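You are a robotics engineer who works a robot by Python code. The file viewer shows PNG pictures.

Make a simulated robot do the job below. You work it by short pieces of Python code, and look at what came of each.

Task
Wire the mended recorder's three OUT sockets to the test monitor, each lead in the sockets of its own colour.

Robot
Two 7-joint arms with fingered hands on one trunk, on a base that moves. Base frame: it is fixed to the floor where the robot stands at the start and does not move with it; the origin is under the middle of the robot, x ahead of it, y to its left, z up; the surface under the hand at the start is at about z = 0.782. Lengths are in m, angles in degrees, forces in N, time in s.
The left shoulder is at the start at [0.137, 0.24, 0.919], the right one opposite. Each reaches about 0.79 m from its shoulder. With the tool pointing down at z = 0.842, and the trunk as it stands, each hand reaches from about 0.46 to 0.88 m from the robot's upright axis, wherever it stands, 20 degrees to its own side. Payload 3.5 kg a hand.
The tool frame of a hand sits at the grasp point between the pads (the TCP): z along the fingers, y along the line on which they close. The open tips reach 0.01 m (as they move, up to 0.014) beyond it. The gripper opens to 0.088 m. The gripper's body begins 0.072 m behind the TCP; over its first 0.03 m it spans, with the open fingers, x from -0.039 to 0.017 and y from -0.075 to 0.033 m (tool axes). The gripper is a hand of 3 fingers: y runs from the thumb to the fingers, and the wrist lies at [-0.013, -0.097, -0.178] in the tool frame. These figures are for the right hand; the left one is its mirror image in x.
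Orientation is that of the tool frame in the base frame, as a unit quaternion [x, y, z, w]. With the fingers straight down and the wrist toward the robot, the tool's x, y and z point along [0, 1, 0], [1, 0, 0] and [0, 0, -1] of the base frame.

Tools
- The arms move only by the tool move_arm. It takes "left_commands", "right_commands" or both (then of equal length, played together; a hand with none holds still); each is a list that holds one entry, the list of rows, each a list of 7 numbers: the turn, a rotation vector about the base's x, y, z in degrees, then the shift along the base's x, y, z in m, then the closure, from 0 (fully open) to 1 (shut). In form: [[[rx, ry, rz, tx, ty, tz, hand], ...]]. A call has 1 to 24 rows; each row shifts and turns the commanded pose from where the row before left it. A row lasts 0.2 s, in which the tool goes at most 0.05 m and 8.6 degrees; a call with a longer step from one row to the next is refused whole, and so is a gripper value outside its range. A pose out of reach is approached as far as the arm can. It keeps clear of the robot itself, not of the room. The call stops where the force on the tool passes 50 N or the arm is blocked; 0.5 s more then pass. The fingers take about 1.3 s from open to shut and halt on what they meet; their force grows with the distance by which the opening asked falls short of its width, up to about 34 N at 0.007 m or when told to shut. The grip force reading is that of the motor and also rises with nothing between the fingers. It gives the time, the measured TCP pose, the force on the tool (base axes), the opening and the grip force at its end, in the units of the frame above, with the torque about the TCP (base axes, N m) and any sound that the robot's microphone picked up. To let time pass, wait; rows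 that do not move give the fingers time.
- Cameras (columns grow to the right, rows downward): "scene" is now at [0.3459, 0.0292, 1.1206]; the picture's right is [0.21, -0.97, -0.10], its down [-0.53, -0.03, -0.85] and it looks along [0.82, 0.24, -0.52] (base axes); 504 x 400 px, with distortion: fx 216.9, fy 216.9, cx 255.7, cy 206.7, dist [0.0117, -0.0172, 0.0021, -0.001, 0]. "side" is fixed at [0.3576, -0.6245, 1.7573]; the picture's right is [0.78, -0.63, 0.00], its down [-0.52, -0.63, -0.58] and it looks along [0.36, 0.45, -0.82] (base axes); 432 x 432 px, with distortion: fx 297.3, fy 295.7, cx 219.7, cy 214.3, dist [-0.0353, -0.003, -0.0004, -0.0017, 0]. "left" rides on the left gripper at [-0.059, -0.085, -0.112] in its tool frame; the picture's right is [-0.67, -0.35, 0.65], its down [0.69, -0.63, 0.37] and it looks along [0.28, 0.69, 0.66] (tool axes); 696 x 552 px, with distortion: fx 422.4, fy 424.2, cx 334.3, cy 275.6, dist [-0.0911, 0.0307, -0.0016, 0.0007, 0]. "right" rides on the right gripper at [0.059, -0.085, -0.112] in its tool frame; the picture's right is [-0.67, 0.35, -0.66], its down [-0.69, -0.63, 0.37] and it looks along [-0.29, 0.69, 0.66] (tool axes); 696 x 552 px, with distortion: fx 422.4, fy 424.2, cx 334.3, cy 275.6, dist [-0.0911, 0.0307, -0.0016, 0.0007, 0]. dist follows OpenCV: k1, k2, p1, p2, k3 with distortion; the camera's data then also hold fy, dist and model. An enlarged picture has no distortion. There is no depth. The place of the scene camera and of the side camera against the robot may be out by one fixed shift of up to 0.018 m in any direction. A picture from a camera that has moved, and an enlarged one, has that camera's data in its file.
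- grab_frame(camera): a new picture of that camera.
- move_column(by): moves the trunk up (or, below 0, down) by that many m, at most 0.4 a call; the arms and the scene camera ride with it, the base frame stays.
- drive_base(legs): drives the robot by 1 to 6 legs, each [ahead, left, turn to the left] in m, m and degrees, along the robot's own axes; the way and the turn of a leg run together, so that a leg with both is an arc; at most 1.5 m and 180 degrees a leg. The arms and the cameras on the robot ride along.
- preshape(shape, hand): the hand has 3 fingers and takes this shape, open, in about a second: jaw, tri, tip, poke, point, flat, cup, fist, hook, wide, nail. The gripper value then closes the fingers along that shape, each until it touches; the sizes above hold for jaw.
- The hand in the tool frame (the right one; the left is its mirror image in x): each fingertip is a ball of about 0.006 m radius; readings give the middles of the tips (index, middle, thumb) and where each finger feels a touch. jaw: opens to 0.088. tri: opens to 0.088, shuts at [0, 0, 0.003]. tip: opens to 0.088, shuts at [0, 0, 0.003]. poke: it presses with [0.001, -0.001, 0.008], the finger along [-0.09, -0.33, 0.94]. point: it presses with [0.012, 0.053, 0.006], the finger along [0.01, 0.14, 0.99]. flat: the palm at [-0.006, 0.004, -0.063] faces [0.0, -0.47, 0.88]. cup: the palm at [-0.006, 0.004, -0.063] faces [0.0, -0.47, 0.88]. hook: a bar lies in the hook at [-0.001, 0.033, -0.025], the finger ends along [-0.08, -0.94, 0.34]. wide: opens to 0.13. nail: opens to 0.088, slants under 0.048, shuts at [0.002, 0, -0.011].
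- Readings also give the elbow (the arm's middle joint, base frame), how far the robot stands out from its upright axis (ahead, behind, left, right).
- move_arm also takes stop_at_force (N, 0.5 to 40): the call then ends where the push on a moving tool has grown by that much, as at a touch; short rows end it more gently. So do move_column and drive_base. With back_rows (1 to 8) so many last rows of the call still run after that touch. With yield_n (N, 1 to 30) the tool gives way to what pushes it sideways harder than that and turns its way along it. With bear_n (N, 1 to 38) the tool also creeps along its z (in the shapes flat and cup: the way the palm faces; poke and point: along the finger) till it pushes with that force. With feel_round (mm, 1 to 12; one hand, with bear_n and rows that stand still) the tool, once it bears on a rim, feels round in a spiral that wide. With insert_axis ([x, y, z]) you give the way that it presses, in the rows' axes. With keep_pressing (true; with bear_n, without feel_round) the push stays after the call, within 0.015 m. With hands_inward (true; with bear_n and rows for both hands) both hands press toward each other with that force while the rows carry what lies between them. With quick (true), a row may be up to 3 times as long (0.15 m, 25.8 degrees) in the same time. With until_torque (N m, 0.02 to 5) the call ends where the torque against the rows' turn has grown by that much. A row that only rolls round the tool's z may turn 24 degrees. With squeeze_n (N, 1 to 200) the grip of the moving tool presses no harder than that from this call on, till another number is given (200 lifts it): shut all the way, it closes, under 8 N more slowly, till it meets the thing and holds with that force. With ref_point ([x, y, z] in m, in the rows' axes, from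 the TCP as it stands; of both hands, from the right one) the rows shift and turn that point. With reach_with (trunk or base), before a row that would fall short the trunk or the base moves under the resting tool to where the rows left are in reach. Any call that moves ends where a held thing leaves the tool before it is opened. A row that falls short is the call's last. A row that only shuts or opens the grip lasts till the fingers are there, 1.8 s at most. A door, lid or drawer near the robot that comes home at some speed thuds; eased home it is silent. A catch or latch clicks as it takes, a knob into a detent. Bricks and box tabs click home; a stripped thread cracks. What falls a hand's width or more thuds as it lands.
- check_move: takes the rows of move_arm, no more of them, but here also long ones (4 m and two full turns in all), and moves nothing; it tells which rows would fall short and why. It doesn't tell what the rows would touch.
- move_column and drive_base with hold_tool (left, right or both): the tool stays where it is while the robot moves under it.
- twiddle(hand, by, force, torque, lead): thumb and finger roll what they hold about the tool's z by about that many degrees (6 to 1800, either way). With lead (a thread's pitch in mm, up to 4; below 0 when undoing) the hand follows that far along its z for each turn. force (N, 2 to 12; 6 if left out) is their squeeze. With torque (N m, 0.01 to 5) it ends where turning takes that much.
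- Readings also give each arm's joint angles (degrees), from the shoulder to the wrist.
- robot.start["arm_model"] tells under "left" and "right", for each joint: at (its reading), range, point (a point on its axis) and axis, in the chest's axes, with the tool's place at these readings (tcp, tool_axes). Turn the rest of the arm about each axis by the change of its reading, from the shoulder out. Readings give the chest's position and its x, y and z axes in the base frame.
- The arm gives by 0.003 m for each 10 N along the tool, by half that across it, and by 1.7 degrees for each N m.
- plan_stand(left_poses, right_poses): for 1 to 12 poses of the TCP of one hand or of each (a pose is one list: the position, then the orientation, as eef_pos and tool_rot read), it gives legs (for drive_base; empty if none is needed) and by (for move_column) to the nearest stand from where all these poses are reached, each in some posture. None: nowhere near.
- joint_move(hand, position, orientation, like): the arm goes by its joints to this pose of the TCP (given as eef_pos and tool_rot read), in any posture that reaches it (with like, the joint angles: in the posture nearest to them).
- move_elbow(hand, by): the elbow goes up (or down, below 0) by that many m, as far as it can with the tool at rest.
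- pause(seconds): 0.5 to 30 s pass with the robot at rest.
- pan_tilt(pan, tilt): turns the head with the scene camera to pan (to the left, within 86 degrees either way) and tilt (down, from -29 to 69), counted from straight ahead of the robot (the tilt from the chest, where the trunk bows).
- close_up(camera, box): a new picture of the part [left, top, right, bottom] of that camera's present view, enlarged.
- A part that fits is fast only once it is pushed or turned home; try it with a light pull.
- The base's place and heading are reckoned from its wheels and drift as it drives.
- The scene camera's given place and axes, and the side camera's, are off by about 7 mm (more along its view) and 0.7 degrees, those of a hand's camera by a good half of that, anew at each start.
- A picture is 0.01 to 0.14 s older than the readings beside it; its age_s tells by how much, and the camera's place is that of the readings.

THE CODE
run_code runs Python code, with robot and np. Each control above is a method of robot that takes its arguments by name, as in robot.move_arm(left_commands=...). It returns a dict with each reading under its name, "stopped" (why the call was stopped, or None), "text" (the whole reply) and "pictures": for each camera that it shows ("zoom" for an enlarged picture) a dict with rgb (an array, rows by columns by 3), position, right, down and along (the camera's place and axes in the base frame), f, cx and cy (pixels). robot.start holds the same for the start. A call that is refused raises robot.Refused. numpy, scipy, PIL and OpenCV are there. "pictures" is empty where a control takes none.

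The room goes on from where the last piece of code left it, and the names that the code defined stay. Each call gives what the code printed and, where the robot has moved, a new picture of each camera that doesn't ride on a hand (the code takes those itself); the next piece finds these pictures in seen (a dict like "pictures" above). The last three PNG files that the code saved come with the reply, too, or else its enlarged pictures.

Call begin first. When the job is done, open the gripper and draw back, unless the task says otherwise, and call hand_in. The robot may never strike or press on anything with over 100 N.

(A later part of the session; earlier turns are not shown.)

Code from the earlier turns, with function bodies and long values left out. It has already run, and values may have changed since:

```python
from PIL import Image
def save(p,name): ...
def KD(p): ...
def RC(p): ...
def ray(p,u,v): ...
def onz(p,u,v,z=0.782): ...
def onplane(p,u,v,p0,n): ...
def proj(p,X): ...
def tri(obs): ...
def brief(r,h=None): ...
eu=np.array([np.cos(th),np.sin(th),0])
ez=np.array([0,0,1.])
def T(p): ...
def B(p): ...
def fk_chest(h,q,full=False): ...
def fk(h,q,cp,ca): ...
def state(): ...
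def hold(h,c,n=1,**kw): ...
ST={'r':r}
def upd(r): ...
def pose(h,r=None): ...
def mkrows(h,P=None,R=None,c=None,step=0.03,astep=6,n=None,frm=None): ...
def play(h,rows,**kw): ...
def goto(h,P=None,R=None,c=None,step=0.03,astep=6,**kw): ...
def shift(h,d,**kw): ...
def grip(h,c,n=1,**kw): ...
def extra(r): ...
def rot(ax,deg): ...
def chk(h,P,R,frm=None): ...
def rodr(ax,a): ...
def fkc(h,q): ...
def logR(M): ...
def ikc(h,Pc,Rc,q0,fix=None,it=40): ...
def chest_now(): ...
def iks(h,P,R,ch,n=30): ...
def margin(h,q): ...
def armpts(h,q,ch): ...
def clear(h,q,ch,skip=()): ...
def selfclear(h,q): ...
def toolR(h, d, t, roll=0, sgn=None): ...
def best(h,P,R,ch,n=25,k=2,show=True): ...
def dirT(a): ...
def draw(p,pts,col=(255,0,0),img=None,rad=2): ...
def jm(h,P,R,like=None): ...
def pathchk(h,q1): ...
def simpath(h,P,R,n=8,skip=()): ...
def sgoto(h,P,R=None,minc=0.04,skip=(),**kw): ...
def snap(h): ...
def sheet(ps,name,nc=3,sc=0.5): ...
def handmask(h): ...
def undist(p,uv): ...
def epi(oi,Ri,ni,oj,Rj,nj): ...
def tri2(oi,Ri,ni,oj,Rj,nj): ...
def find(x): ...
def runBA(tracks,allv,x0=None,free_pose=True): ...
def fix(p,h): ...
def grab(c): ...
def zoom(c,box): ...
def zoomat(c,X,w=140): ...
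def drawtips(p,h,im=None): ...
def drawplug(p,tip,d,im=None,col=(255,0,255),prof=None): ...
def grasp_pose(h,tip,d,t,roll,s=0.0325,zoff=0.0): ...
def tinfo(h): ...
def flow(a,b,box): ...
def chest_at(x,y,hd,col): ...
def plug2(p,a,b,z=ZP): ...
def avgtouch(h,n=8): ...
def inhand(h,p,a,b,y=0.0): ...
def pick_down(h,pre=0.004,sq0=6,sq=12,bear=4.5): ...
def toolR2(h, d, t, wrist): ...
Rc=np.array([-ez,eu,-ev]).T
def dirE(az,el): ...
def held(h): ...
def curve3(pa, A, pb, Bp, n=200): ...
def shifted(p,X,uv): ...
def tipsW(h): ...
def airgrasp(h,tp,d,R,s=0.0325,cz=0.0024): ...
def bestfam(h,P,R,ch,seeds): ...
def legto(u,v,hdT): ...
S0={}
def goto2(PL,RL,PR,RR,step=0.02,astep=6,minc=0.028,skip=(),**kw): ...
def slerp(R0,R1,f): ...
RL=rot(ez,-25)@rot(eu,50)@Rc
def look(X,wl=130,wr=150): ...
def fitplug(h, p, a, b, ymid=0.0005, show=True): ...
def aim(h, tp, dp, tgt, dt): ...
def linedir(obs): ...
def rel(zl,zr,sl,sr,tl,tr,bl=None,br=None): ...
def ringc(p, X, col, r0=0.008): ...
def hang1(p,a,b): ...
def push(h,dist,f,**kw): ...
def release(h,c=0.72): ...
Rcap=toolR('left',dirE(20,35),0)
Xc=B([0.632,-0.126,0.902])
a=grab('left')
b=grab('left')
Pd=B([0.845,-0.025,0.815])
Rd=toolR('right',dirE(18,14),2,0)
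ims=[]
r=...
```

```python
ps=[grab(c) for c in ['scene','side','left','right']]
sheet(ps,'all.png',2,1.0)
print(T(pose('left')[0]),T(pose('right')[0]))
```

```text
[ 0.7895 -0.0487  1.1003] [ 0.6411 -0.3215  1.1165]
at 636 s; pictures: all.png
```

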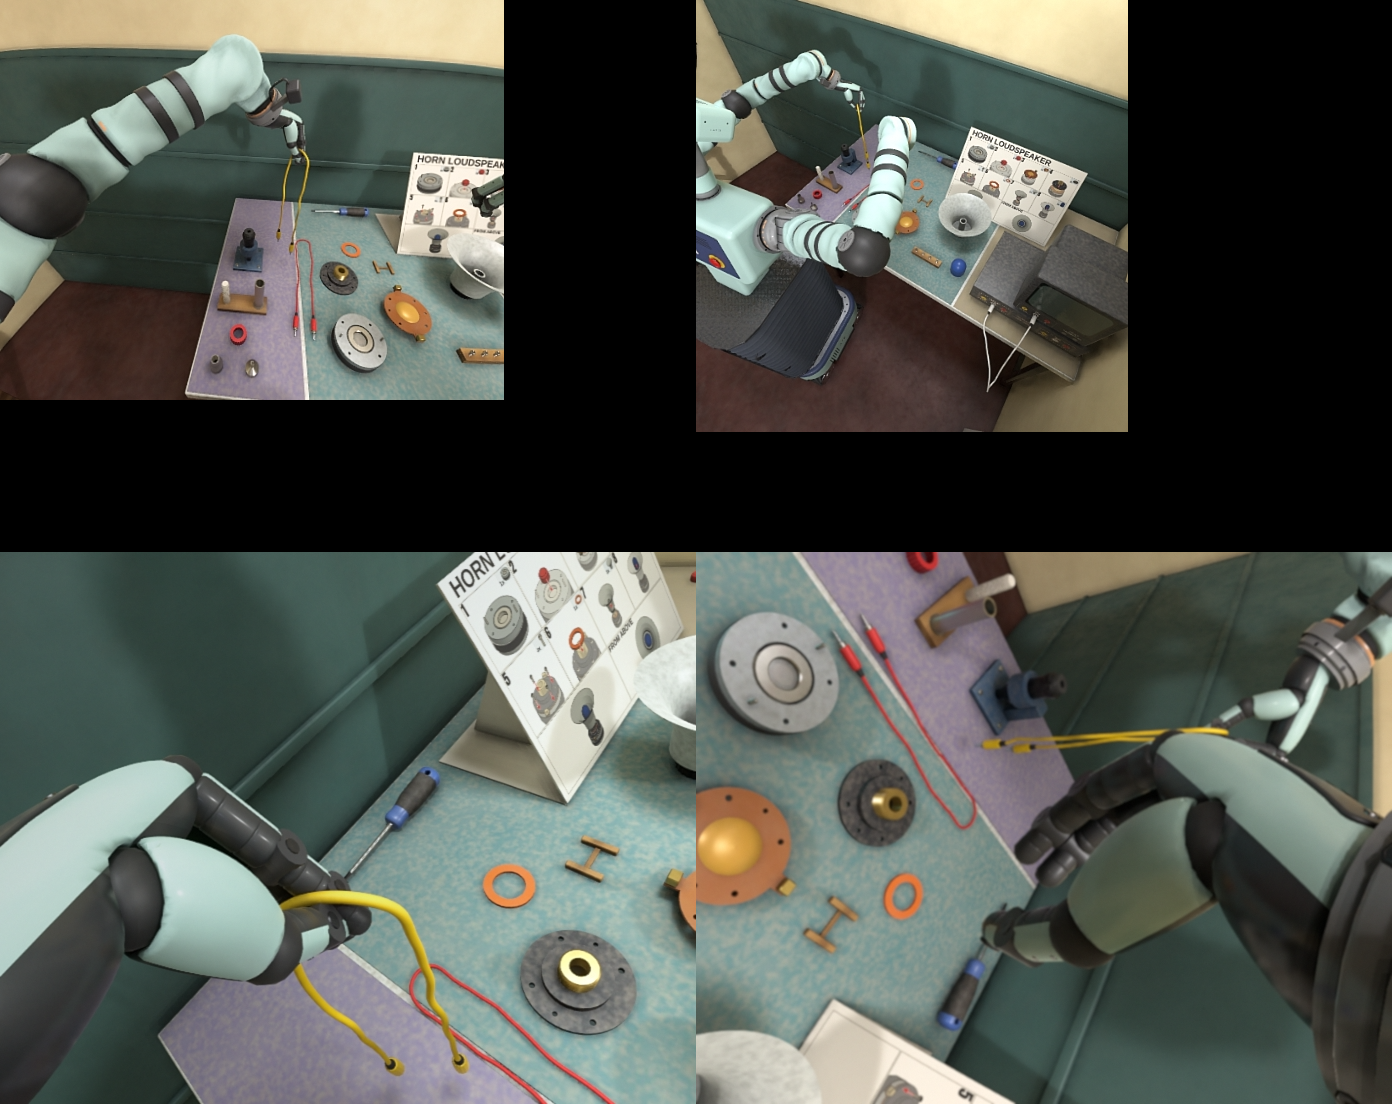

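```python
print(Rc, RL)
Ry=rot(ez,-25)@rot(eu,65)@Rc
print(chk('left',B([0.79,-0.05,1.25]),Ry))
print(chk('left',B([0.60,0.05,1.29]),Ry))
print(simpath('left',B([0.79,-0.05,1.22]),Ry))
Rt=toolR('right',dirT(15),35,-20)
print(simpath('right',B([0.62,-0.20,1.08]),Rt))
print(legto(0.08,-0.25,-20))
print(T([0.1864,0.0448,0]),T([0.1574,-0.2238,0]))
```

```text
[[-0.      0.9521  0.3057]
 [-0.      0.3057 -0.9521]
 [-1.      0.     -0.    ]] [[ 0.096   0.9921 -0.0806]
 [ 0.76   -0.1253 -0.6377]
 [-0.6428  0.     -0.766 ]]
left hand would fall short: row 12 (row 12: the arm is stretched; short by 0.011 m and 0.0 degrees; the last pose is in reach with the trunk moved by 0.05 m; with reach_with the robot looks for a place from which the rows are in reach)
left fingertips at the last pose, as now bent (base frame): [[0.764, 0.189, 1.25], [0.769, 0.2, 1.244], [0.767, 0.195, 1.249]]
every row is in reach
left fingertips at the last pose, as now bent (base frame): [[0.551, 0.226, 1.29], [0.557, 0.237, 1.283], [0.555, 0.232, 1.289]]
((np.float64(0.236), 'press', 13), 27, array([124.,  15., -48.,  29., 123., -92.,  47.]))
((np.float64(0.223), 'poster', 13), 8, array([ 54., 104., -11., 135., 135., -78., -31.]))
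[[-0.15003582446655656, -0.21305073667177493, 0.0], [0.0, 0.0, -29.9]]
[ 0.1912 -0.0143  0.    ] [ 0.0815 -0.2612  0.    ]
at 636 s; pictures: scene, side
```

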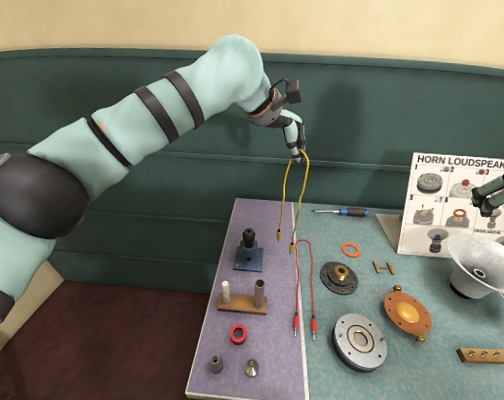

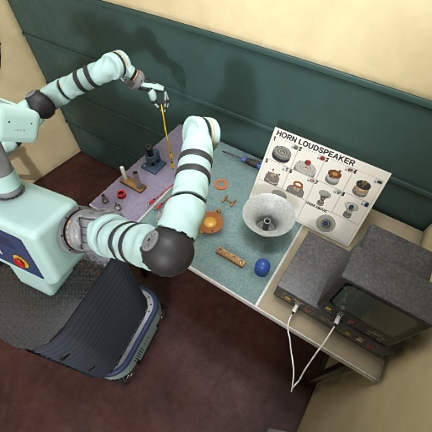

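```python
Ry=rot(ez,-25)@rot(eu,65)@Rc
r=sgoto('left',B([0.78,-0.05,1.225]),Ry,step=0.015)
r=sgoto('left',B([0.62,0.03,1.285]),Ry,step=0.015)
brief(ST['r'])
Rt=toolR('right',dirT(15),35,-20)
r=sgoto('right',B([0.62,-0.22,1.08]),Rt,step=0.02)
brief(ST['r']); print(ST['r']['stands out'])
```

```text
t=642.5 stopped=None base=[0.1864, 0.0448, 27.7] chest=[0.2137, 0.0565, 1.1022] travel=[-0.185, 0.269]
 left: pos=[0.5812, 0.2195, 1.2877] q=[0.731, 0.647, -0.165, 0.142] F=[0.1, -0.5, -0.2] w=0.0 g=20.3 j=[122.7, 49.5, -48.9, 86.7, 139.1, -98.9, 81.8] elb=[0.3328, 0.4823, 1.274]
 right: pos=[0.7089, -0.1102, 1.1164] q=[-0.086, 0.969, -0.073, 0.219] F=[0.9, 0.1, -1.0] w=0.0237 g=0.0 j=[60.6, 133.0, -35.1, 119.3, 159.2, -68.8, -47.3] elb=[0.4315, -0.3687, 1.2729]
goto err right 0.0059 0.4
right joints allow a turn about the tool's z of: [20.0, -160.0]
t=644.3 stopped=None base=[0.1864, 0.0448, 27.7] chest=[0.2126, 0.0556, 1.1069] travel=[-0.185, 0.269]
 left: pos=[0.5815, 0.2197, 1.2875] q=[0.731, 0.647, -0.165, 0.142] F=[0.4, -0.7, 0.4] w=0.0 g=19.6 j=[122.1, 49.5, -48.9, 87.1, 138.8, -98.5, 81.6] elb=[0.3315, 0.4835, 1.2738]
 right: pos=[0.6545, -0.0169, 1.084] q=[-0.314, 0.886, -0.074, 0.334] F=[0.2, 0.4, 0.0] w=0.0237 g=0.1 j=[64.4, 117.5, -27.1, 136.3, 140.1, -66.1, -46.0] elb=[0.4955, -0.3723, 1.2355]
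[0.49, 0.254, 0.394, 0.588]
at 644 s; pictures: scene, side
```

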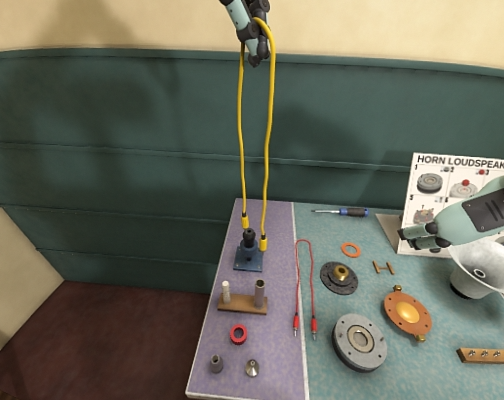

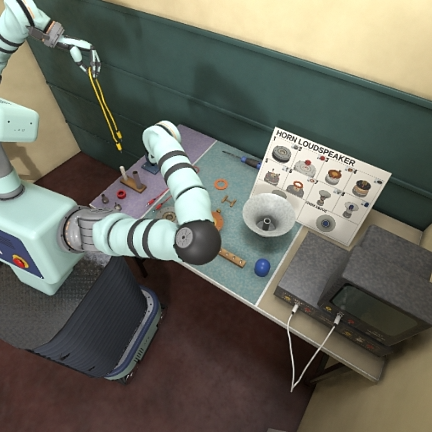

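```python
r=upd(robot.move_column(by=0.065,hold_tool='both')); brief(r); print(r['stands out'])
r=upd(robot.move_elbow(hand='right',by=-0.12)); brief(r); print(r['stands out'])
```

```text
t=647.2 stopped=None base=[0.1863, 0.0448, 27.7] chest=[0.1901, 0.0437, 1.1773] travel=[-0.25, 0.204]
 left: pos=[0.5815, 0.2199, 1.2863] q=[0.731, 0.647, -0.165, 0.141] F=[-0.3, -0.5, -0.4] w=0.0 g=20.2 j=[106.6, 48.8, -48.6, 95.2, 128.9, -90.5, 78.4] elb=[0.318, 0.4926, 1.2999]
 right: pos=[0.6544, -0.0174, 1.0826] q=[-0.314, 0.886, -0.073, 0.332] F=[0.6, 0.2, 1.2] w=0.0237 g=0.0 j=[49.3, 106.9, -30.1, 138.1, 119.2, -59.6, -42.2] elb=[0.5148, -0.3759, 1.2725]
[0.49, 0.254, 0.408, 0.599]
t=648.6 stopped=None base=[0.1864, 0.0448, 27.7] chest=[0.1928, 0.0444, 1.1715] travel=[-0.25, 0.204]
 left: pos=[0.581, 0.2194, 1.287] q=[0.731, 0.647, -0.164, 0.142] F=[0.8, -1.0, 0.3] w=0.0 g=20.0 j=[107.8, 48.9, -48.4, 94.7, 129.7, -91.2, 78.8] elb=[0.3185, 0.4938, 1.2971]
 right: pos=[0.6551, -0.0175, 1.0829] q=[-0.312, 0.886, -0.074, 0.333] F=[0.3, -0.5, 0.1] w=0.0237 g=0.2 j=[29.0, 83.7, 3.3, 136.8, 121.6, -91.0, -26.8] elb=[0.5489, -0.3653, 1.1557]
[0.49, 0.254, 0.407, 0.602]
at 649 s; pictures: scene, side
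```

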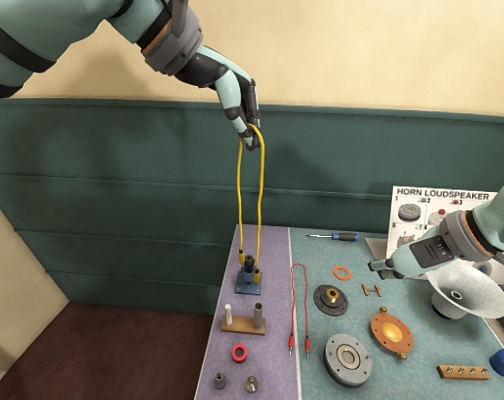

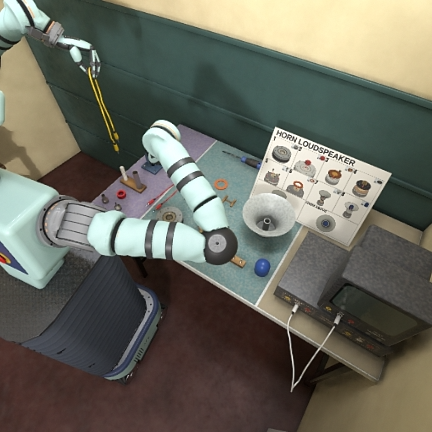

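```python
r=upd(robot.move_elbow(hand='right',by=-0.12)); brief(r,'right'); print(r['stands out'])
legs=legto(0.08,-0.255,-19.5); print(legs)
r=upd(robot.drive_base(legs=legs)); brief(r); print(r['stands out'], extra(r))
print(T(pose('left')[0]),T(pose('right')[0]))
```

```text
t=650.8 stopped=None base=[0.1863, 0.0448, 27.7] chest=[0.1913, 0.0455, 1.1729] travel=[-0.25, 0.204]
 right: pos=[0.6552, -0.0173, 1.0827] q=[-0.314, 0.886, -0.072, 0.334] F=[0.3, 0.5, -0.2] w=0.0237 g=0.1 j=[34.2, 54.3, 12.3, 137.2, 134.5, -135.6, -3.8] elb=[0.5743, -0.2833, 1.0371]
[0.49, 0.254, 0.408, 0.549]
[[-0.15080693060537814, -0.2180227675071213, 0.0], [0.0, 0.0, -29.4]]
t=654.3 stopped=None base=[0.1492, -0.2226, -0.4] chest=[0.1581, -0.2233, 1.1745] travel=[-0.25, 0.204]
 left: pos=[0.5854, -0.2533, 1.2869] q=[0.866, 0.45, -0.194, 0.098] F=[-0.3, -0.2, -1.0] w=0.0 g=19.5 j=[107.3, 48.8, -48.5, 94.9, 129.4, -90.9, 78.7] elb=[0.4834, 0.1092, 1.2995]
 right: pos=[0.5387, -0.4958, 1.0832] q=[-0.088, 0.936, -0.152, 0.306] F=[0.1, 0.6, -0.8] w=0.0237 g=0.1 j=[34.3, 54.5, 12.1, 137.2, 134.4, -135.5, -3.7] elb=[0.3438, -0.6968, 1.0411]
[0.49, 0.255, 0.409, 0.549] 
[ 0.4799 -0.4201  1.2869] [ 0.3613 -0.6367  1.0832]
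at 654 s; pictures: scene, side
```

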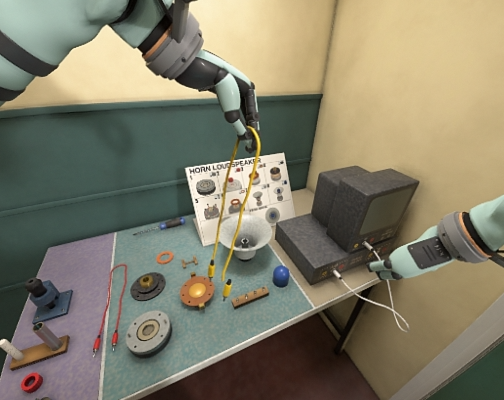

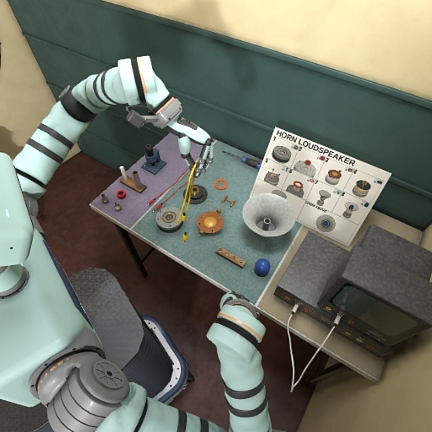

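```python
r=upd(robot.pan_tilt(pan=-35,tilt=42))
zs=zoomat('scene',B([0.42,-0.78,0.80]),170); zd=zoomat('side',B([0.42,-0.78,0.80]),150)
save(zs,'a.png'); save(zd,'b.png')
for k in S0: print(k,proj(zs,S0[k]),proj(zd,S0[k]))
sheet([grab('left'),grab('right')],'c.png',2,1.0)
```

```text
oy [132.0419 172.4862] [202.5106  77.5946]
ow [151.9746 156.2172] [229.2171  93.3571]
or [170.8957 140.7737] [256.5362 109.4811]
my [191.0115  73.6282] [312.5659 105.5026]
mw [209.3506  60.1555] [343.6822 123.5865]
mr [226.8942  47.4471] [375.9504 142.4116]
at 659 s; pictures: scene, side, a.png, b.png, c.png
```

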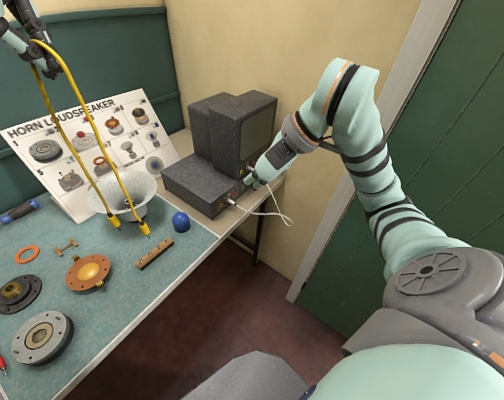

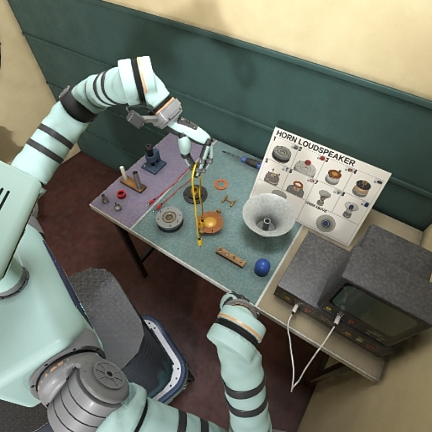

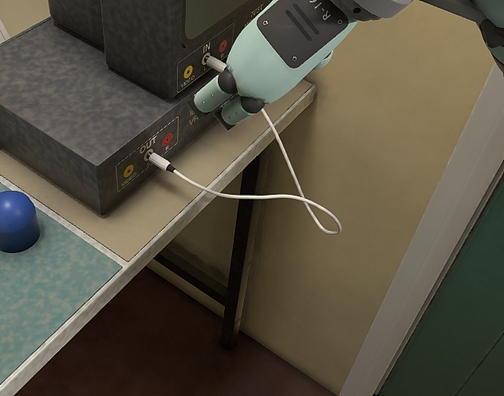

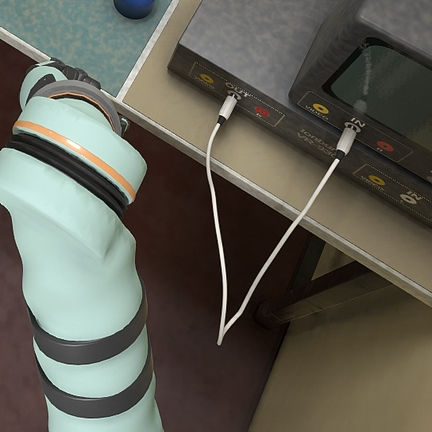

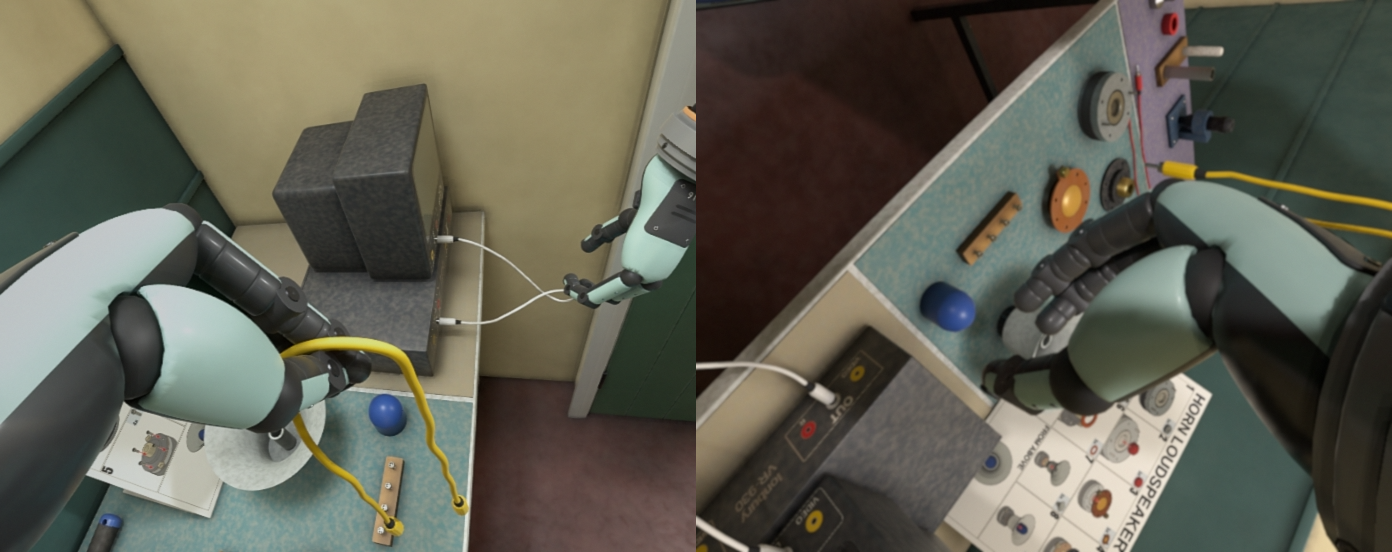

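```python
zs2=shifted(zs,[S0['oy'],S0['or'],S0['my'],S0['mr']],[[128,171],[168,139],[188,72],[223,47]])
zd2=shifted(zd,[S0['oy'],S0['or'],S0['my'],S0['mr']],[[206,79],[262,112],[320,109],[385,147]])
A=[(174,171),(200,187),(230,196),(265,197),(300,198),(325,209),(340,228)]
Bp=[(220,123),(211,140),(208,160),(213,190),(219,230),(224,270),(225,300),(222,330),(220,344)]
curve3(zs2,A,zd2,Bp)
A=[(265,112),(280,140),(295,180),(310,212),(325,231)]
Bp=[(338,160),(320,188),(295,220),(270,258),(252,288),(241,312),(226,328),(220,344)]
curve3(zs2,A,zd2,Bp)
r=upd(robot.pan_tilt(pan=-18,tilt=30))
r=sgoto('left',B([0.55,-0.42,1.30]),Ry,step=0.008)
upd(robot.pause(seconds=4))
ps=[]
for i in range(4):
    ps.append(zoomat('scene',B([0.55,-0.42,1.04]),120)); upd(robot.pause(seconds=0.5))
sheet(ps,'a.png',4,0.7)
```

```text
shift [-3.4608 -1.3338]
shift [6.3592 3.0025]
(174, 171) [([0.499, -0.736, 0.829], [219.0, 124.0], np.float64(0.2))]
(200, 187) [([0.465, -0.741, 0.822], [209.0, 155.0], np.float64(0.1))]
(230, 196) [([0.437, -0.762, 0.809], [213.0, 190.0], np.float64(0.3))]
(265, 197) [([0.404, -0.784, 0.812], [219.0, 229.0], np.float64(0.2))]
(300, 198) [([0.37, -0.805, 0.817], [224.0, 270.0], np.float64(0.3))]
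(325, 209) [([0.344, -0.821, 0.803], [224.0, 306.0], np.float64(0.1))]
(340, 228) [([0.324, -0.834, 0.772], [221.0, 335.0], np.float64(0.2))]
(265, 112) [([0.453, -0.843, 0.874], [304.0, 208.0], np.float64(0.3))]
(280, 140) [([0.426, -0.84, 0.848], [285.0, 236.0], np.float64(0.1))]
(295, 180) [([0.397, -0.841, 0.798], [263.0, 270.0], np.float64(0.1))]
(310, 212) [([0.37, -0.845, 0.755], [246.0, 301.0], np.float64(0.3))]
(325, 231) [([0.343, -0.84, 0.743], [229.0, 324.0], np.float64(0.2))]
at 670 s; pictures: scene, side, a.png
```

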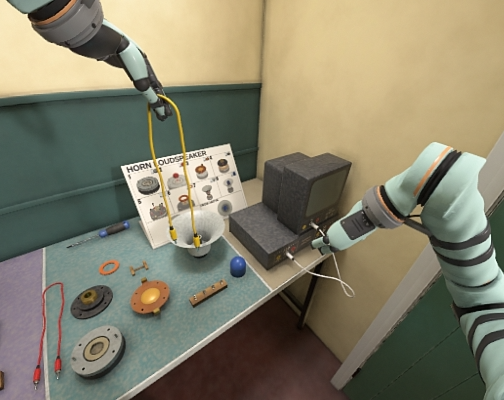

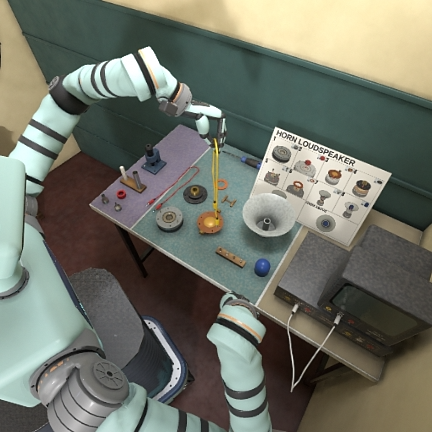

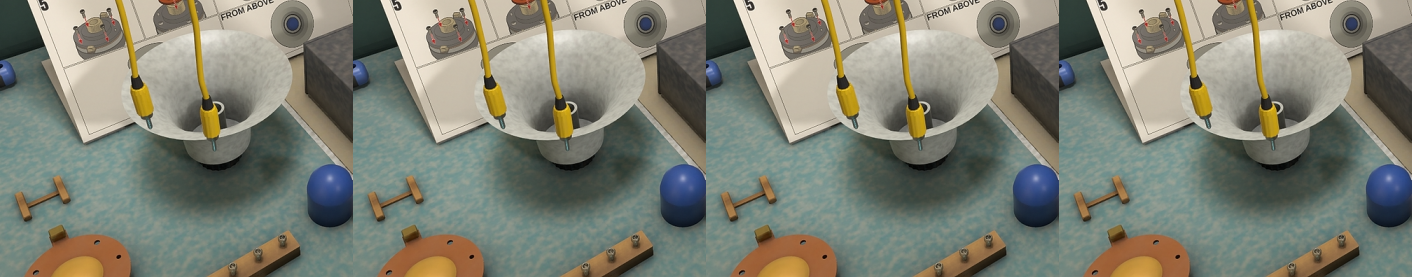

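```python
X=B([0.53,-0.43,1.03])
zs=zoomat('scene',X,110); zl=zoomat('left',X,220)
save(zs,'a.png'); save(zl,'b.png')
print(proj(zs,X),proj(zl,X))
```

```text
[253.9982 200.6279] [343.4185 452.4354]
at 670 s; pictures: a.png, b.png
```

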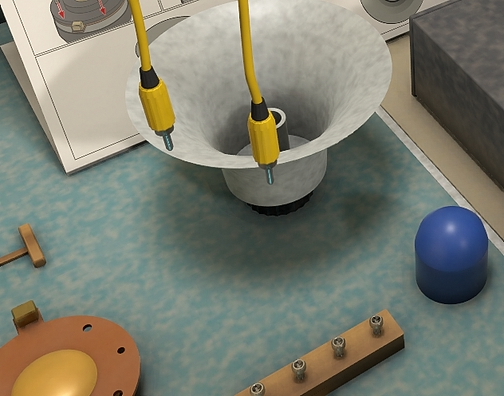

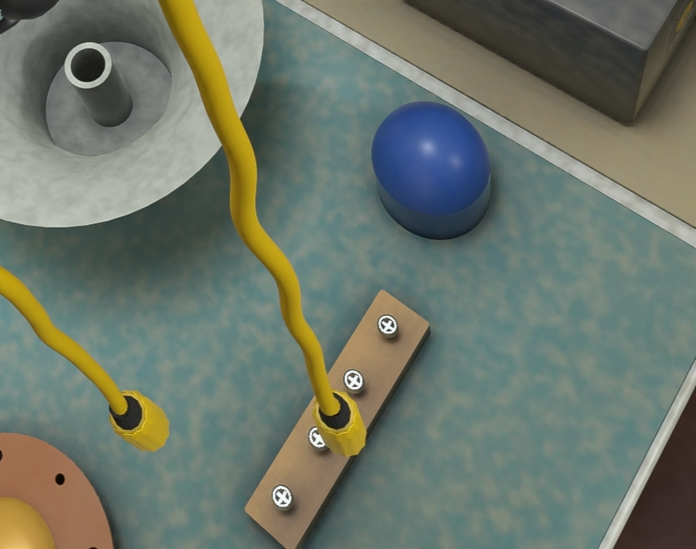

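```python
e1,er=tri([(zs,258,102),(zl,330,407)]); e2,er2=tri([(zs,147,68),(zl,120,406)])
print(T(e1),er,T(e2),er2)
tp=e1-ez*0.052
for a in (10,20,30,40):
    Ra=toolR2('right',-ez,23,B([-np.cos(np.radians(a)),np.sin(np.radians(a)),0]))
    Pa=airgrasp('right',tp,-ez,Ra,s=0.033,cz=0.0025); Pb=Pa-Ra[:,2]*0.10
    print(a,T(Pb),simpath('right',Pb,Ra),simpath('right',Pa,Ra),chk('right',Pb,Ra).split('\n')[0])
```

```text
[ 0.5277 -0.4349  1.0891] [0.0039, 0.0039] [ 0.5639 -0.4022  1.0982] [0.0036, 0.0036]
10 [ 0.5114 -0.5273  1.1112] ((np.float64(0.073), 'door', 4), 15, array([ 37.,  34.,   1., 112., 101., -83.,  79.])) ((np.float64(0.076), 'door', 4), 13, array([ 36.,  17.,  -6., 116.,  83., -84.,  81.])) every row is in reach
20 [ 0.4956 -0.5231  1.1112] ((np.float64(0.075), 'door', 4), 14, array([ 33.,  30.,   3., 124.,  88., -86.,  92.])) ((np.float64(0.078), 'door', 4), 13, array([ 32.,  11.,  -6., 122.,  69., -88.,  90.])) every row is in reach
30 [ 0.4807 -0.5162  1.1112] ((np.float64(0.076), 'door', 4), 10, array([ 30.,  24.,   3., 134.,  75., -94., 105.])) ((np.float64(0.081), 'door', 4), 12, array([ 29.,   3.,  -6., 127.,  54., -93.,  95.])) every row is in reach
40 [ 0.4673 -0.5068  1.1112] ((np.float64(0.079), 'door', 4), 2, array([  28.,   17.,   -0.,  142.,   63., -104.,  116.])) ((np.float64(0.084), 'door', 4), 11, array([ 26.,  -6.,  -9., 131.,  38., -95.,  97.])) every row is in reach
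at 670 s; pictures: scene, side
```

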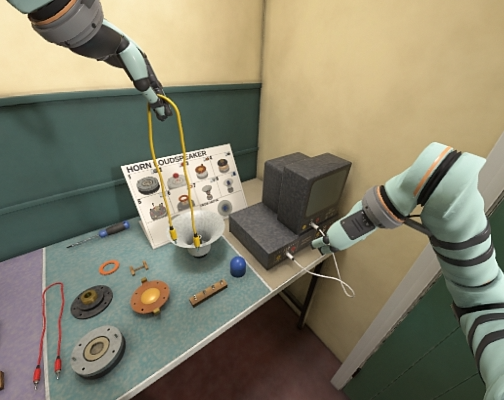

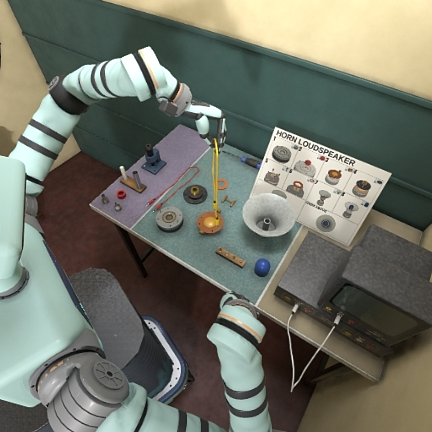

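```python
a=20
Ra=toolR2('right',-ez,23,B([-np.cos(np.radians(a)),np.sin(np.radians(a)),0]))
Pa=airgrasp('right',tp,-ez,Ra,s=0.033,cz=0.0025); Pb=Pa-Ra[:,2]*0.10
r=sgoto('right',Pb,Ra,c=0.55,step=0.02); brief(ST['r'],'right')
upd(robot.pause(seconds=1))
z1=zoomat('right',tp+ez*0.026,220); save(z1,'a.png'); print(proj(z1,[tp,tp+ez*0.052]))
```

```text
t=675.4 stopped=None base=[0.1492, -0.2226, -0.4] chest=[0.1596, -0.224, 1.1734] travel=[-0.25, 0.204]
 right: pos=[0.6309, -0.3487, 1.1117] q=[0.599, 0.579, 0.399, -0.383] F=[0.3, -0.3, -0.6] w=0.0384 g=0.0 j=[32.5, 29.4, 4.5, 124.3, 88.9, -87.2, 91.6] elb=[0.3618, -0.5959, 0.9504]
[[430.0525 351.1857]
 [282.0294 173.02  ]]
at 676 s; pictures: scene, side, a.png
```

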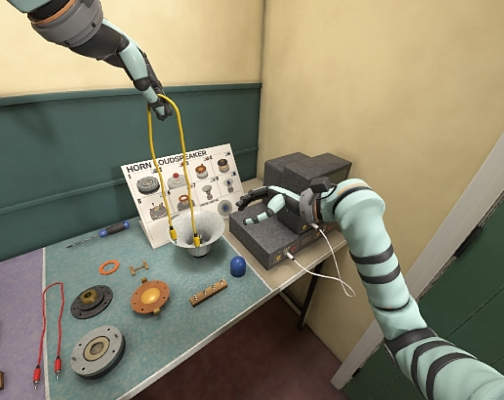

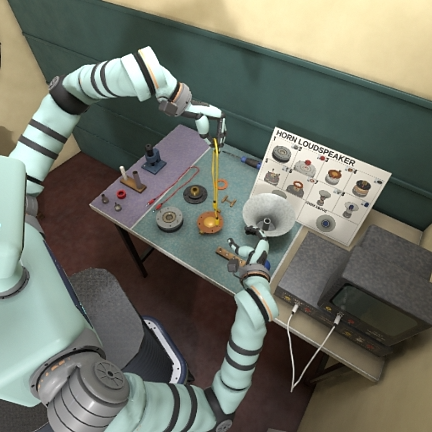

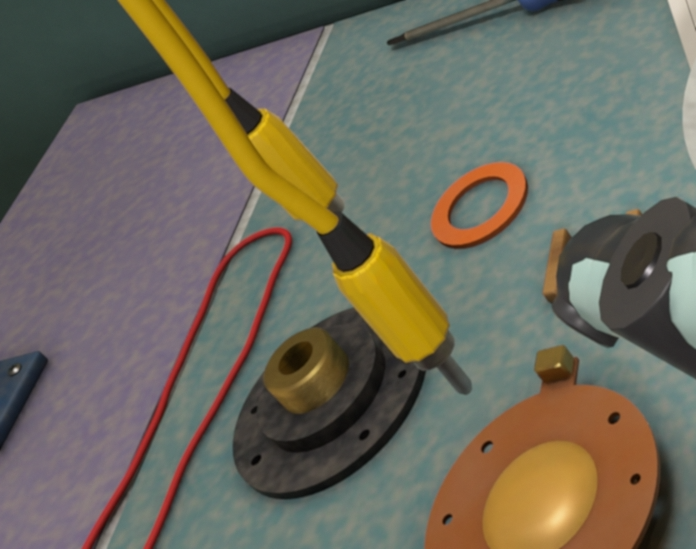

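```python
e1,er=tri([(z1,326,223),(zl,330,407)]); print(T(e1),er)
print(T(hang1(z1,(466,388),(326,223))))
tp=e1-ez*0.052
Pa=airgrasp('right',tp,-ez,Ra,s=0.033,cz=0.0025); Pb=Pa-Ra[:,2]*0.045
r=shift('right',Pb-pose('right')[0],step=0.012); upd(robot.pause(seconds=1))
z2=zoomat('right',tp+ez*0.026,220); save(z2,'a.png'); print(proj(z2,[tp,tp+ez*0.052]))
zs=zoomat('scene',tp+ez*0.026,90); Image.fromarray(drawtips(zs,'right')).save('b.png'); print(proj(zs,tipsW('right')))
```

```text
[ 0.5312 -0.4325  1.0727] [0.0003, 0.0003]
[ 0.5292 -0.4345  1.0225]
[[428.3819 374.3172]
 [274.0773 146.6637]]
[[345.7588  75.1652]
 [360.6676  99.8411]
 [369.9654 184.9229]]
at 679 s; pictures: scene, side, a.png, b.png
```

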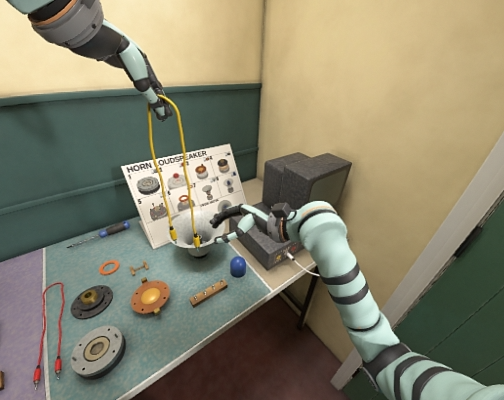

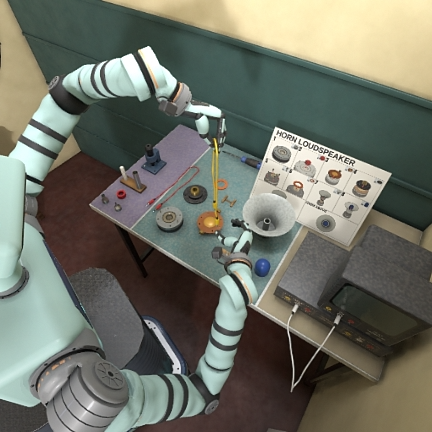

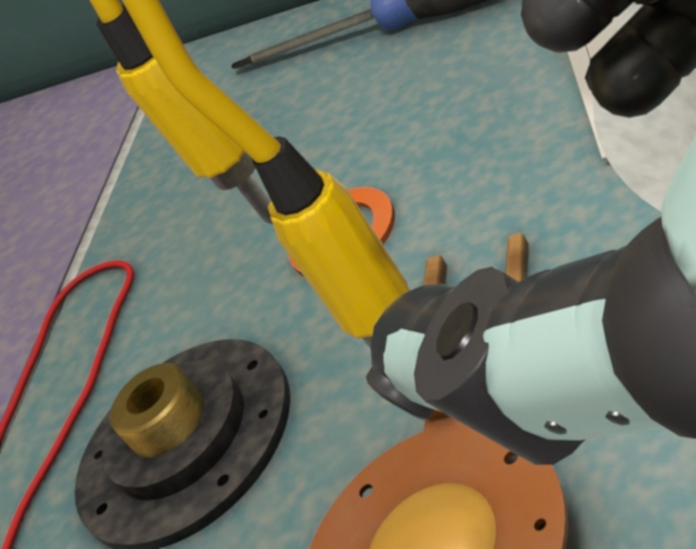

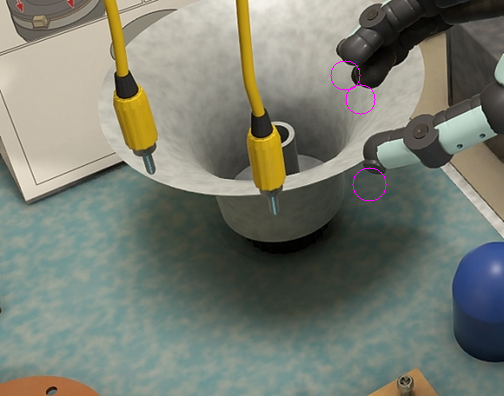

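```python
zs2=shifted(zs,tipsW('right'),[[351,51],[367,75],[379,155]])
e,er=tri([(z1,326,223),(z2,269,153),(zs2,260,118),(zl,330,407)]); print(T(e),er)
t_,er=tri([(z1,466,388),(zs2,276,212)]); print(T(t_),er,np.linalg.norm(t_-e))
dp=linedir([(z1,(466,388),(326,223)),(zs2,(276,212),(260,118))]); dp*=-np.sign(dp[2]); print(T(dp))
tp=e+dp*0.052
sheet([drawplug(z1,tp,dp),drawplug(z2,tp,dp),drawplug(zs2,tp,dp),drawplug(zl,tp,dp)],'a.png',2,1.0)
```

```text
shift [  6.8694 -26.3097]
[ 0.5302 -0.4333  1.0738] [0.0003, 0.0013, 0.0017, 0.0013]
[ 0.5299 -0.4347  1.0237] [0.0013, 0.0013] 0.050087573781864236
[ 0.0171  0.0038 -0.9998]
at 679 s; pictures: a.png
```

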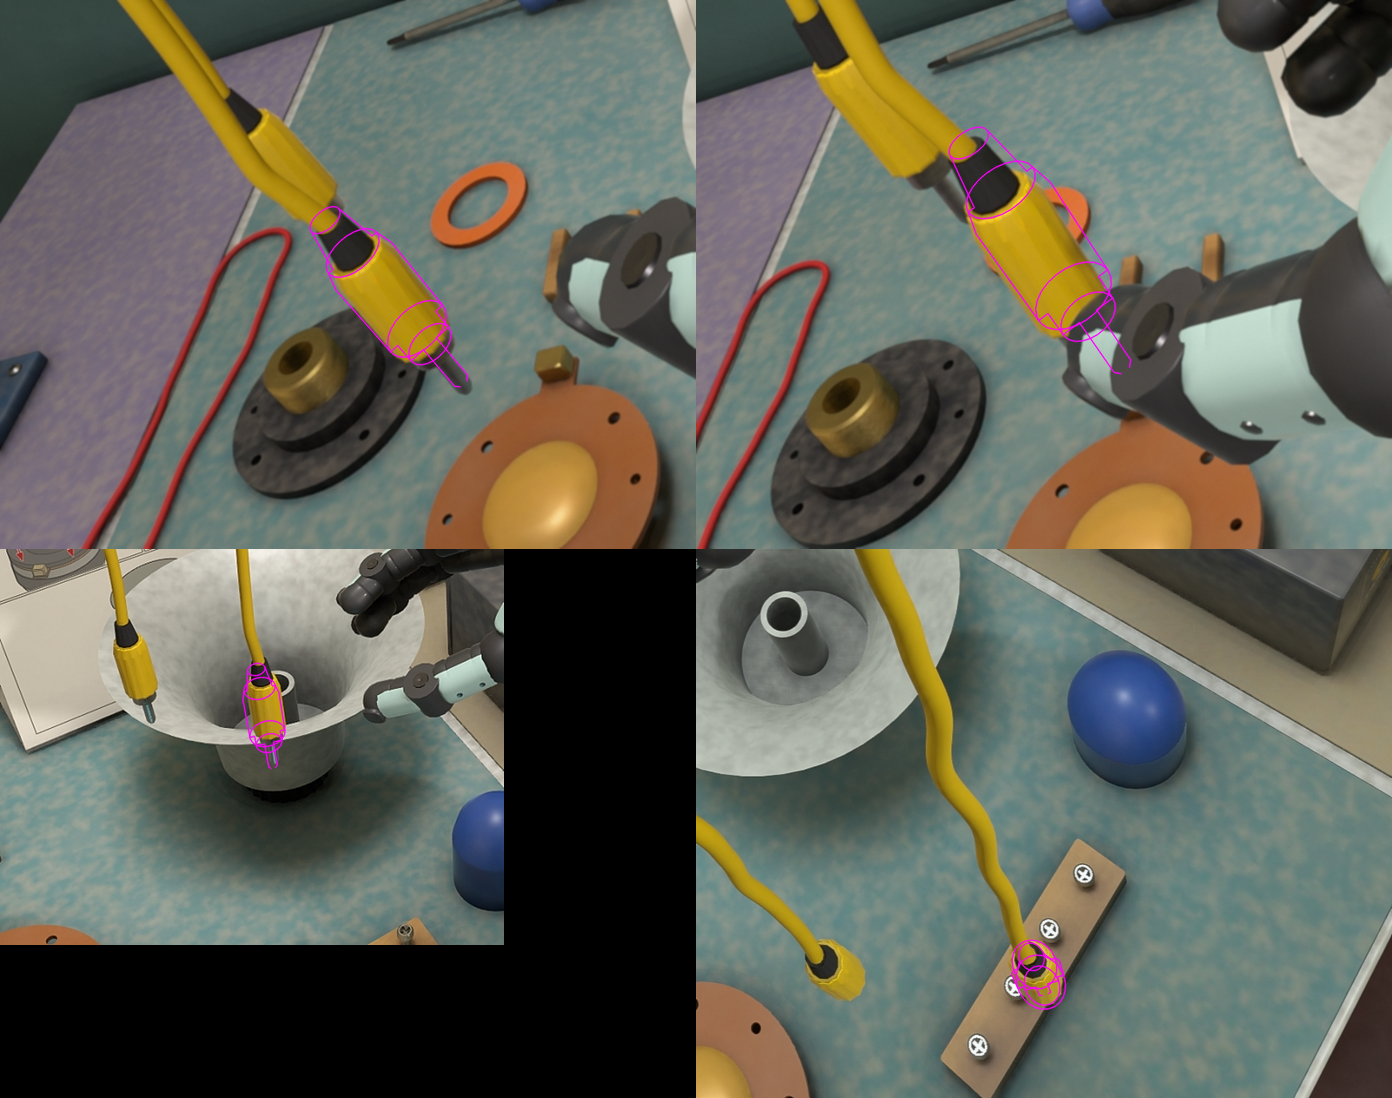

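```python
e,er=tri([(z1,326,223),(z2,269,153),(z2,269,153),(z2,269,153),(zs2,260,118)]); print(T(e),er)
tp=e+dp*0.052
Pa=airgrasp('right',tp,dp,pose('right')[1],s=0.033,cz=0.0025)
r=shift('right',Pa-pose('right')[0],step=0.008); upd(robot.pause(seconds=0.5))
r=grip('right',0.72,n=2); upd(robot.pause(seconds=0.5))
z3=zoomat('right',tp+ez*0.026,200); zs=zoomat('scene',tp+ez*0.026,84); zl=zoomat('left',tp+ez*0.03,120)
sheet([drawplug(z3,tp,dp),zs,drawtips(zl,'right')],'a.png',2,1.0); print(T(pose('right')[0]-Pa))
```

```text
[ 0.5278 -0.434   1.075 ] [0.0008, 0.0006, 0.0006, 0.0006, 0.0012]
[ 0.0008 -0.001  -0.0005]
at 683 s; pictures: scene, side, a.png
```

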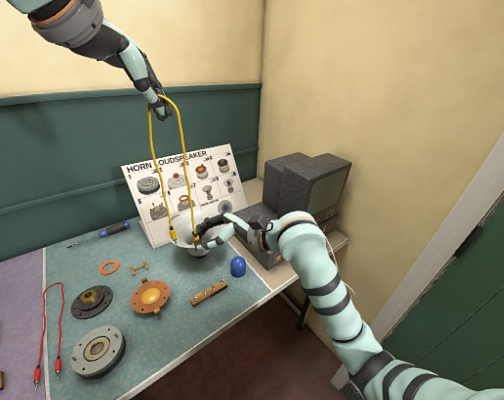

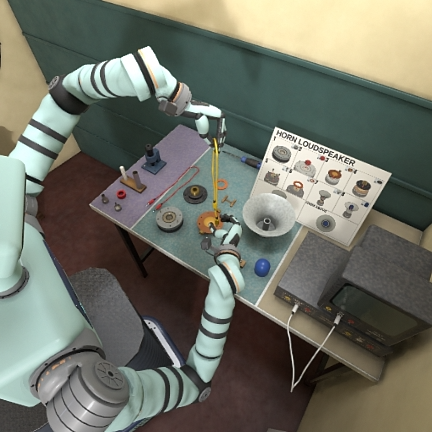

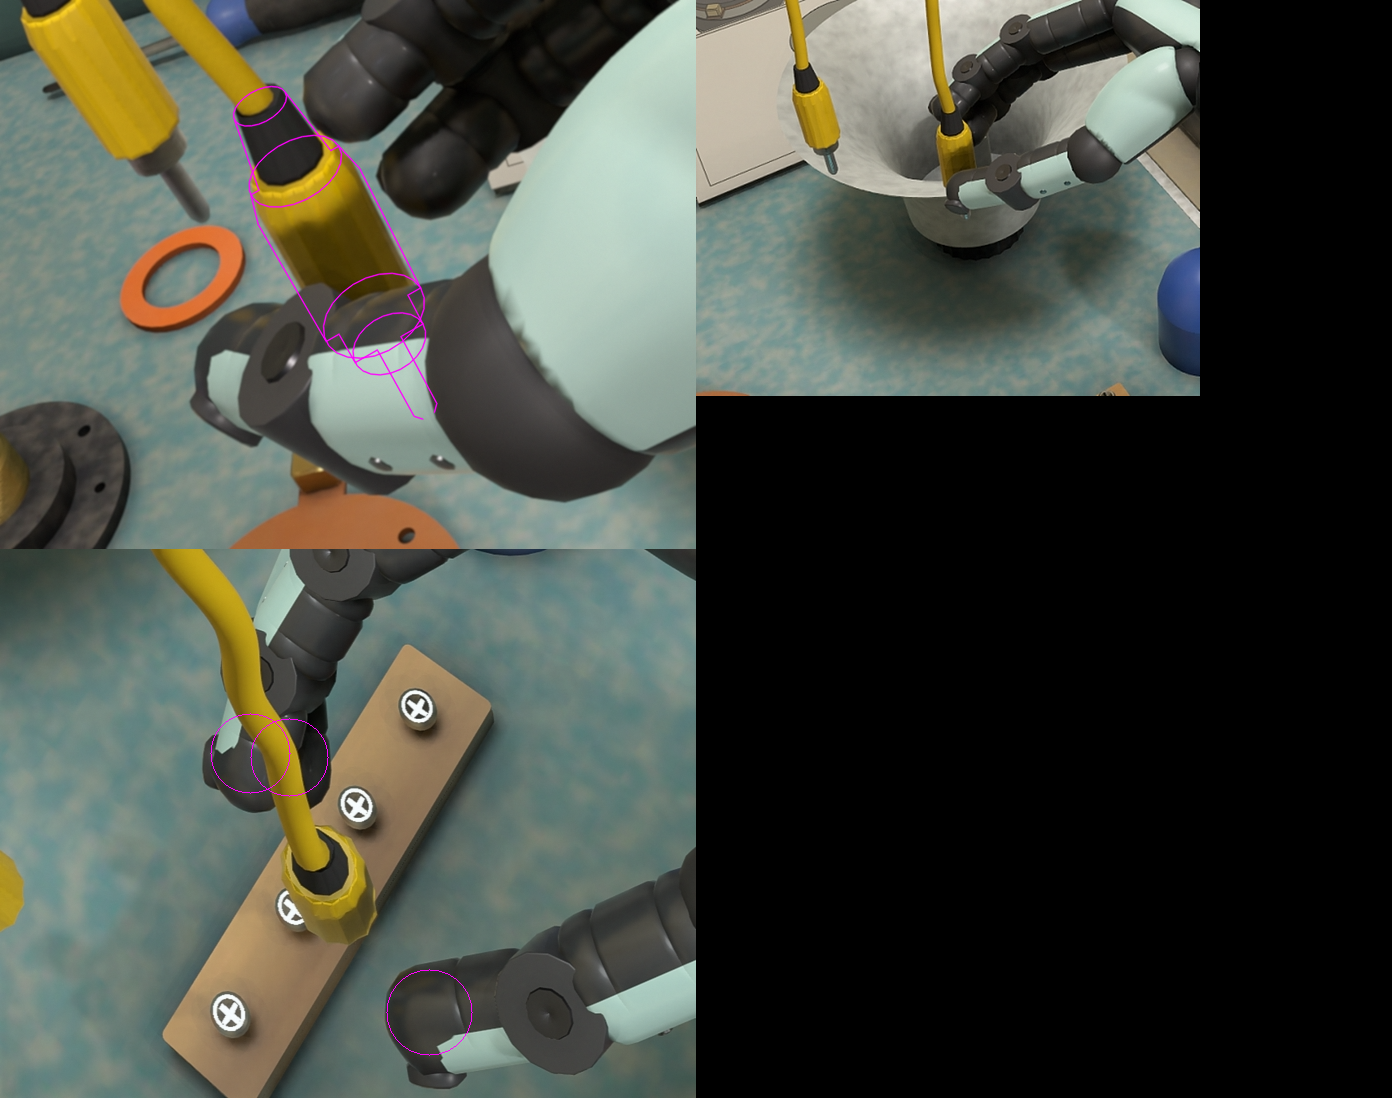

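```python
e,er=tri([(z3,259,106),(zl,317,312)]); print(T(e),er)
P,R=pose('right'); print('grip pt in tool',R.T@(e+dp*0.019-P))
n_=R[:,2]-dp*(R[:,2]@dp); n_/=np.linalg.norm(n_)
r=shift('right',n_*0.002,step=0.002)
r=grip('right',0.78,n=2); r=grip('right',1.0,n=4,squeeze_n=5); tinfo('right')
r=grip('right',1.0,n=4,squeeze_n=10); tinfo('right'); avgtouch('right',4)
z3=zoomat('right',tp+ez*0.026,200); zs=zoomat('scene',tp+ez*0.026,84); zl=zoomat('left',tp+ez*0.03,120)
sheet([z3,zs,drawtips(zl,'right')],'a.png',2,1.0)
```

```text
[ 0.5306 -0.4323  1.0732] [0.0006, 0.0006]
grip pt in tool [-0.0011  0.0009  0.006 ]
  w 0.0047 g 4.9 tips [[0.0046, 0.0101, 0.0029], [-0.009, 0.0094, 0.0032], [0.0005, -0.01, 0.0039]] touch [[0.0043, 0.0062, 0.0027], [-0.0086, 0.0057, 0.0057], [0.0, -0.0053, 0.0035]] F [-0.16, 0.19, -0.04] | right joints allow a turn about the tool's z of: [60.0, -150.0]
  w 0.0047 g 10.2 tips [[0.0048, 0.0088, 0.004], [-0.009, 0.0094, 0.0032], [-0.0003, -0.0087, 0.003]] touch [[0.0036, 0.0053, 0.0028], [-0.0079, 0.0052, 0.0051], [0.0002, -0.0049, 0.0031]] F [-0.09, -0.08, 0.1] | right joints allow a turn about the tool's z of: [60.0, -150.0]
  touch [[0.004, 0.006, 0.003], [-0.0079, 0.0051, 0.0049], [-0.0, -0.0048, 0.0032]] tips [[0.0048, 0.0088, 0.004], [-0.009, 0.0094, 0.0032], [-0.0003, -0.0087, 0.003]] F [ 0.08  0.02 -0.08] g 10.4
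at 689 s; pictures: scene, side, a.png
```

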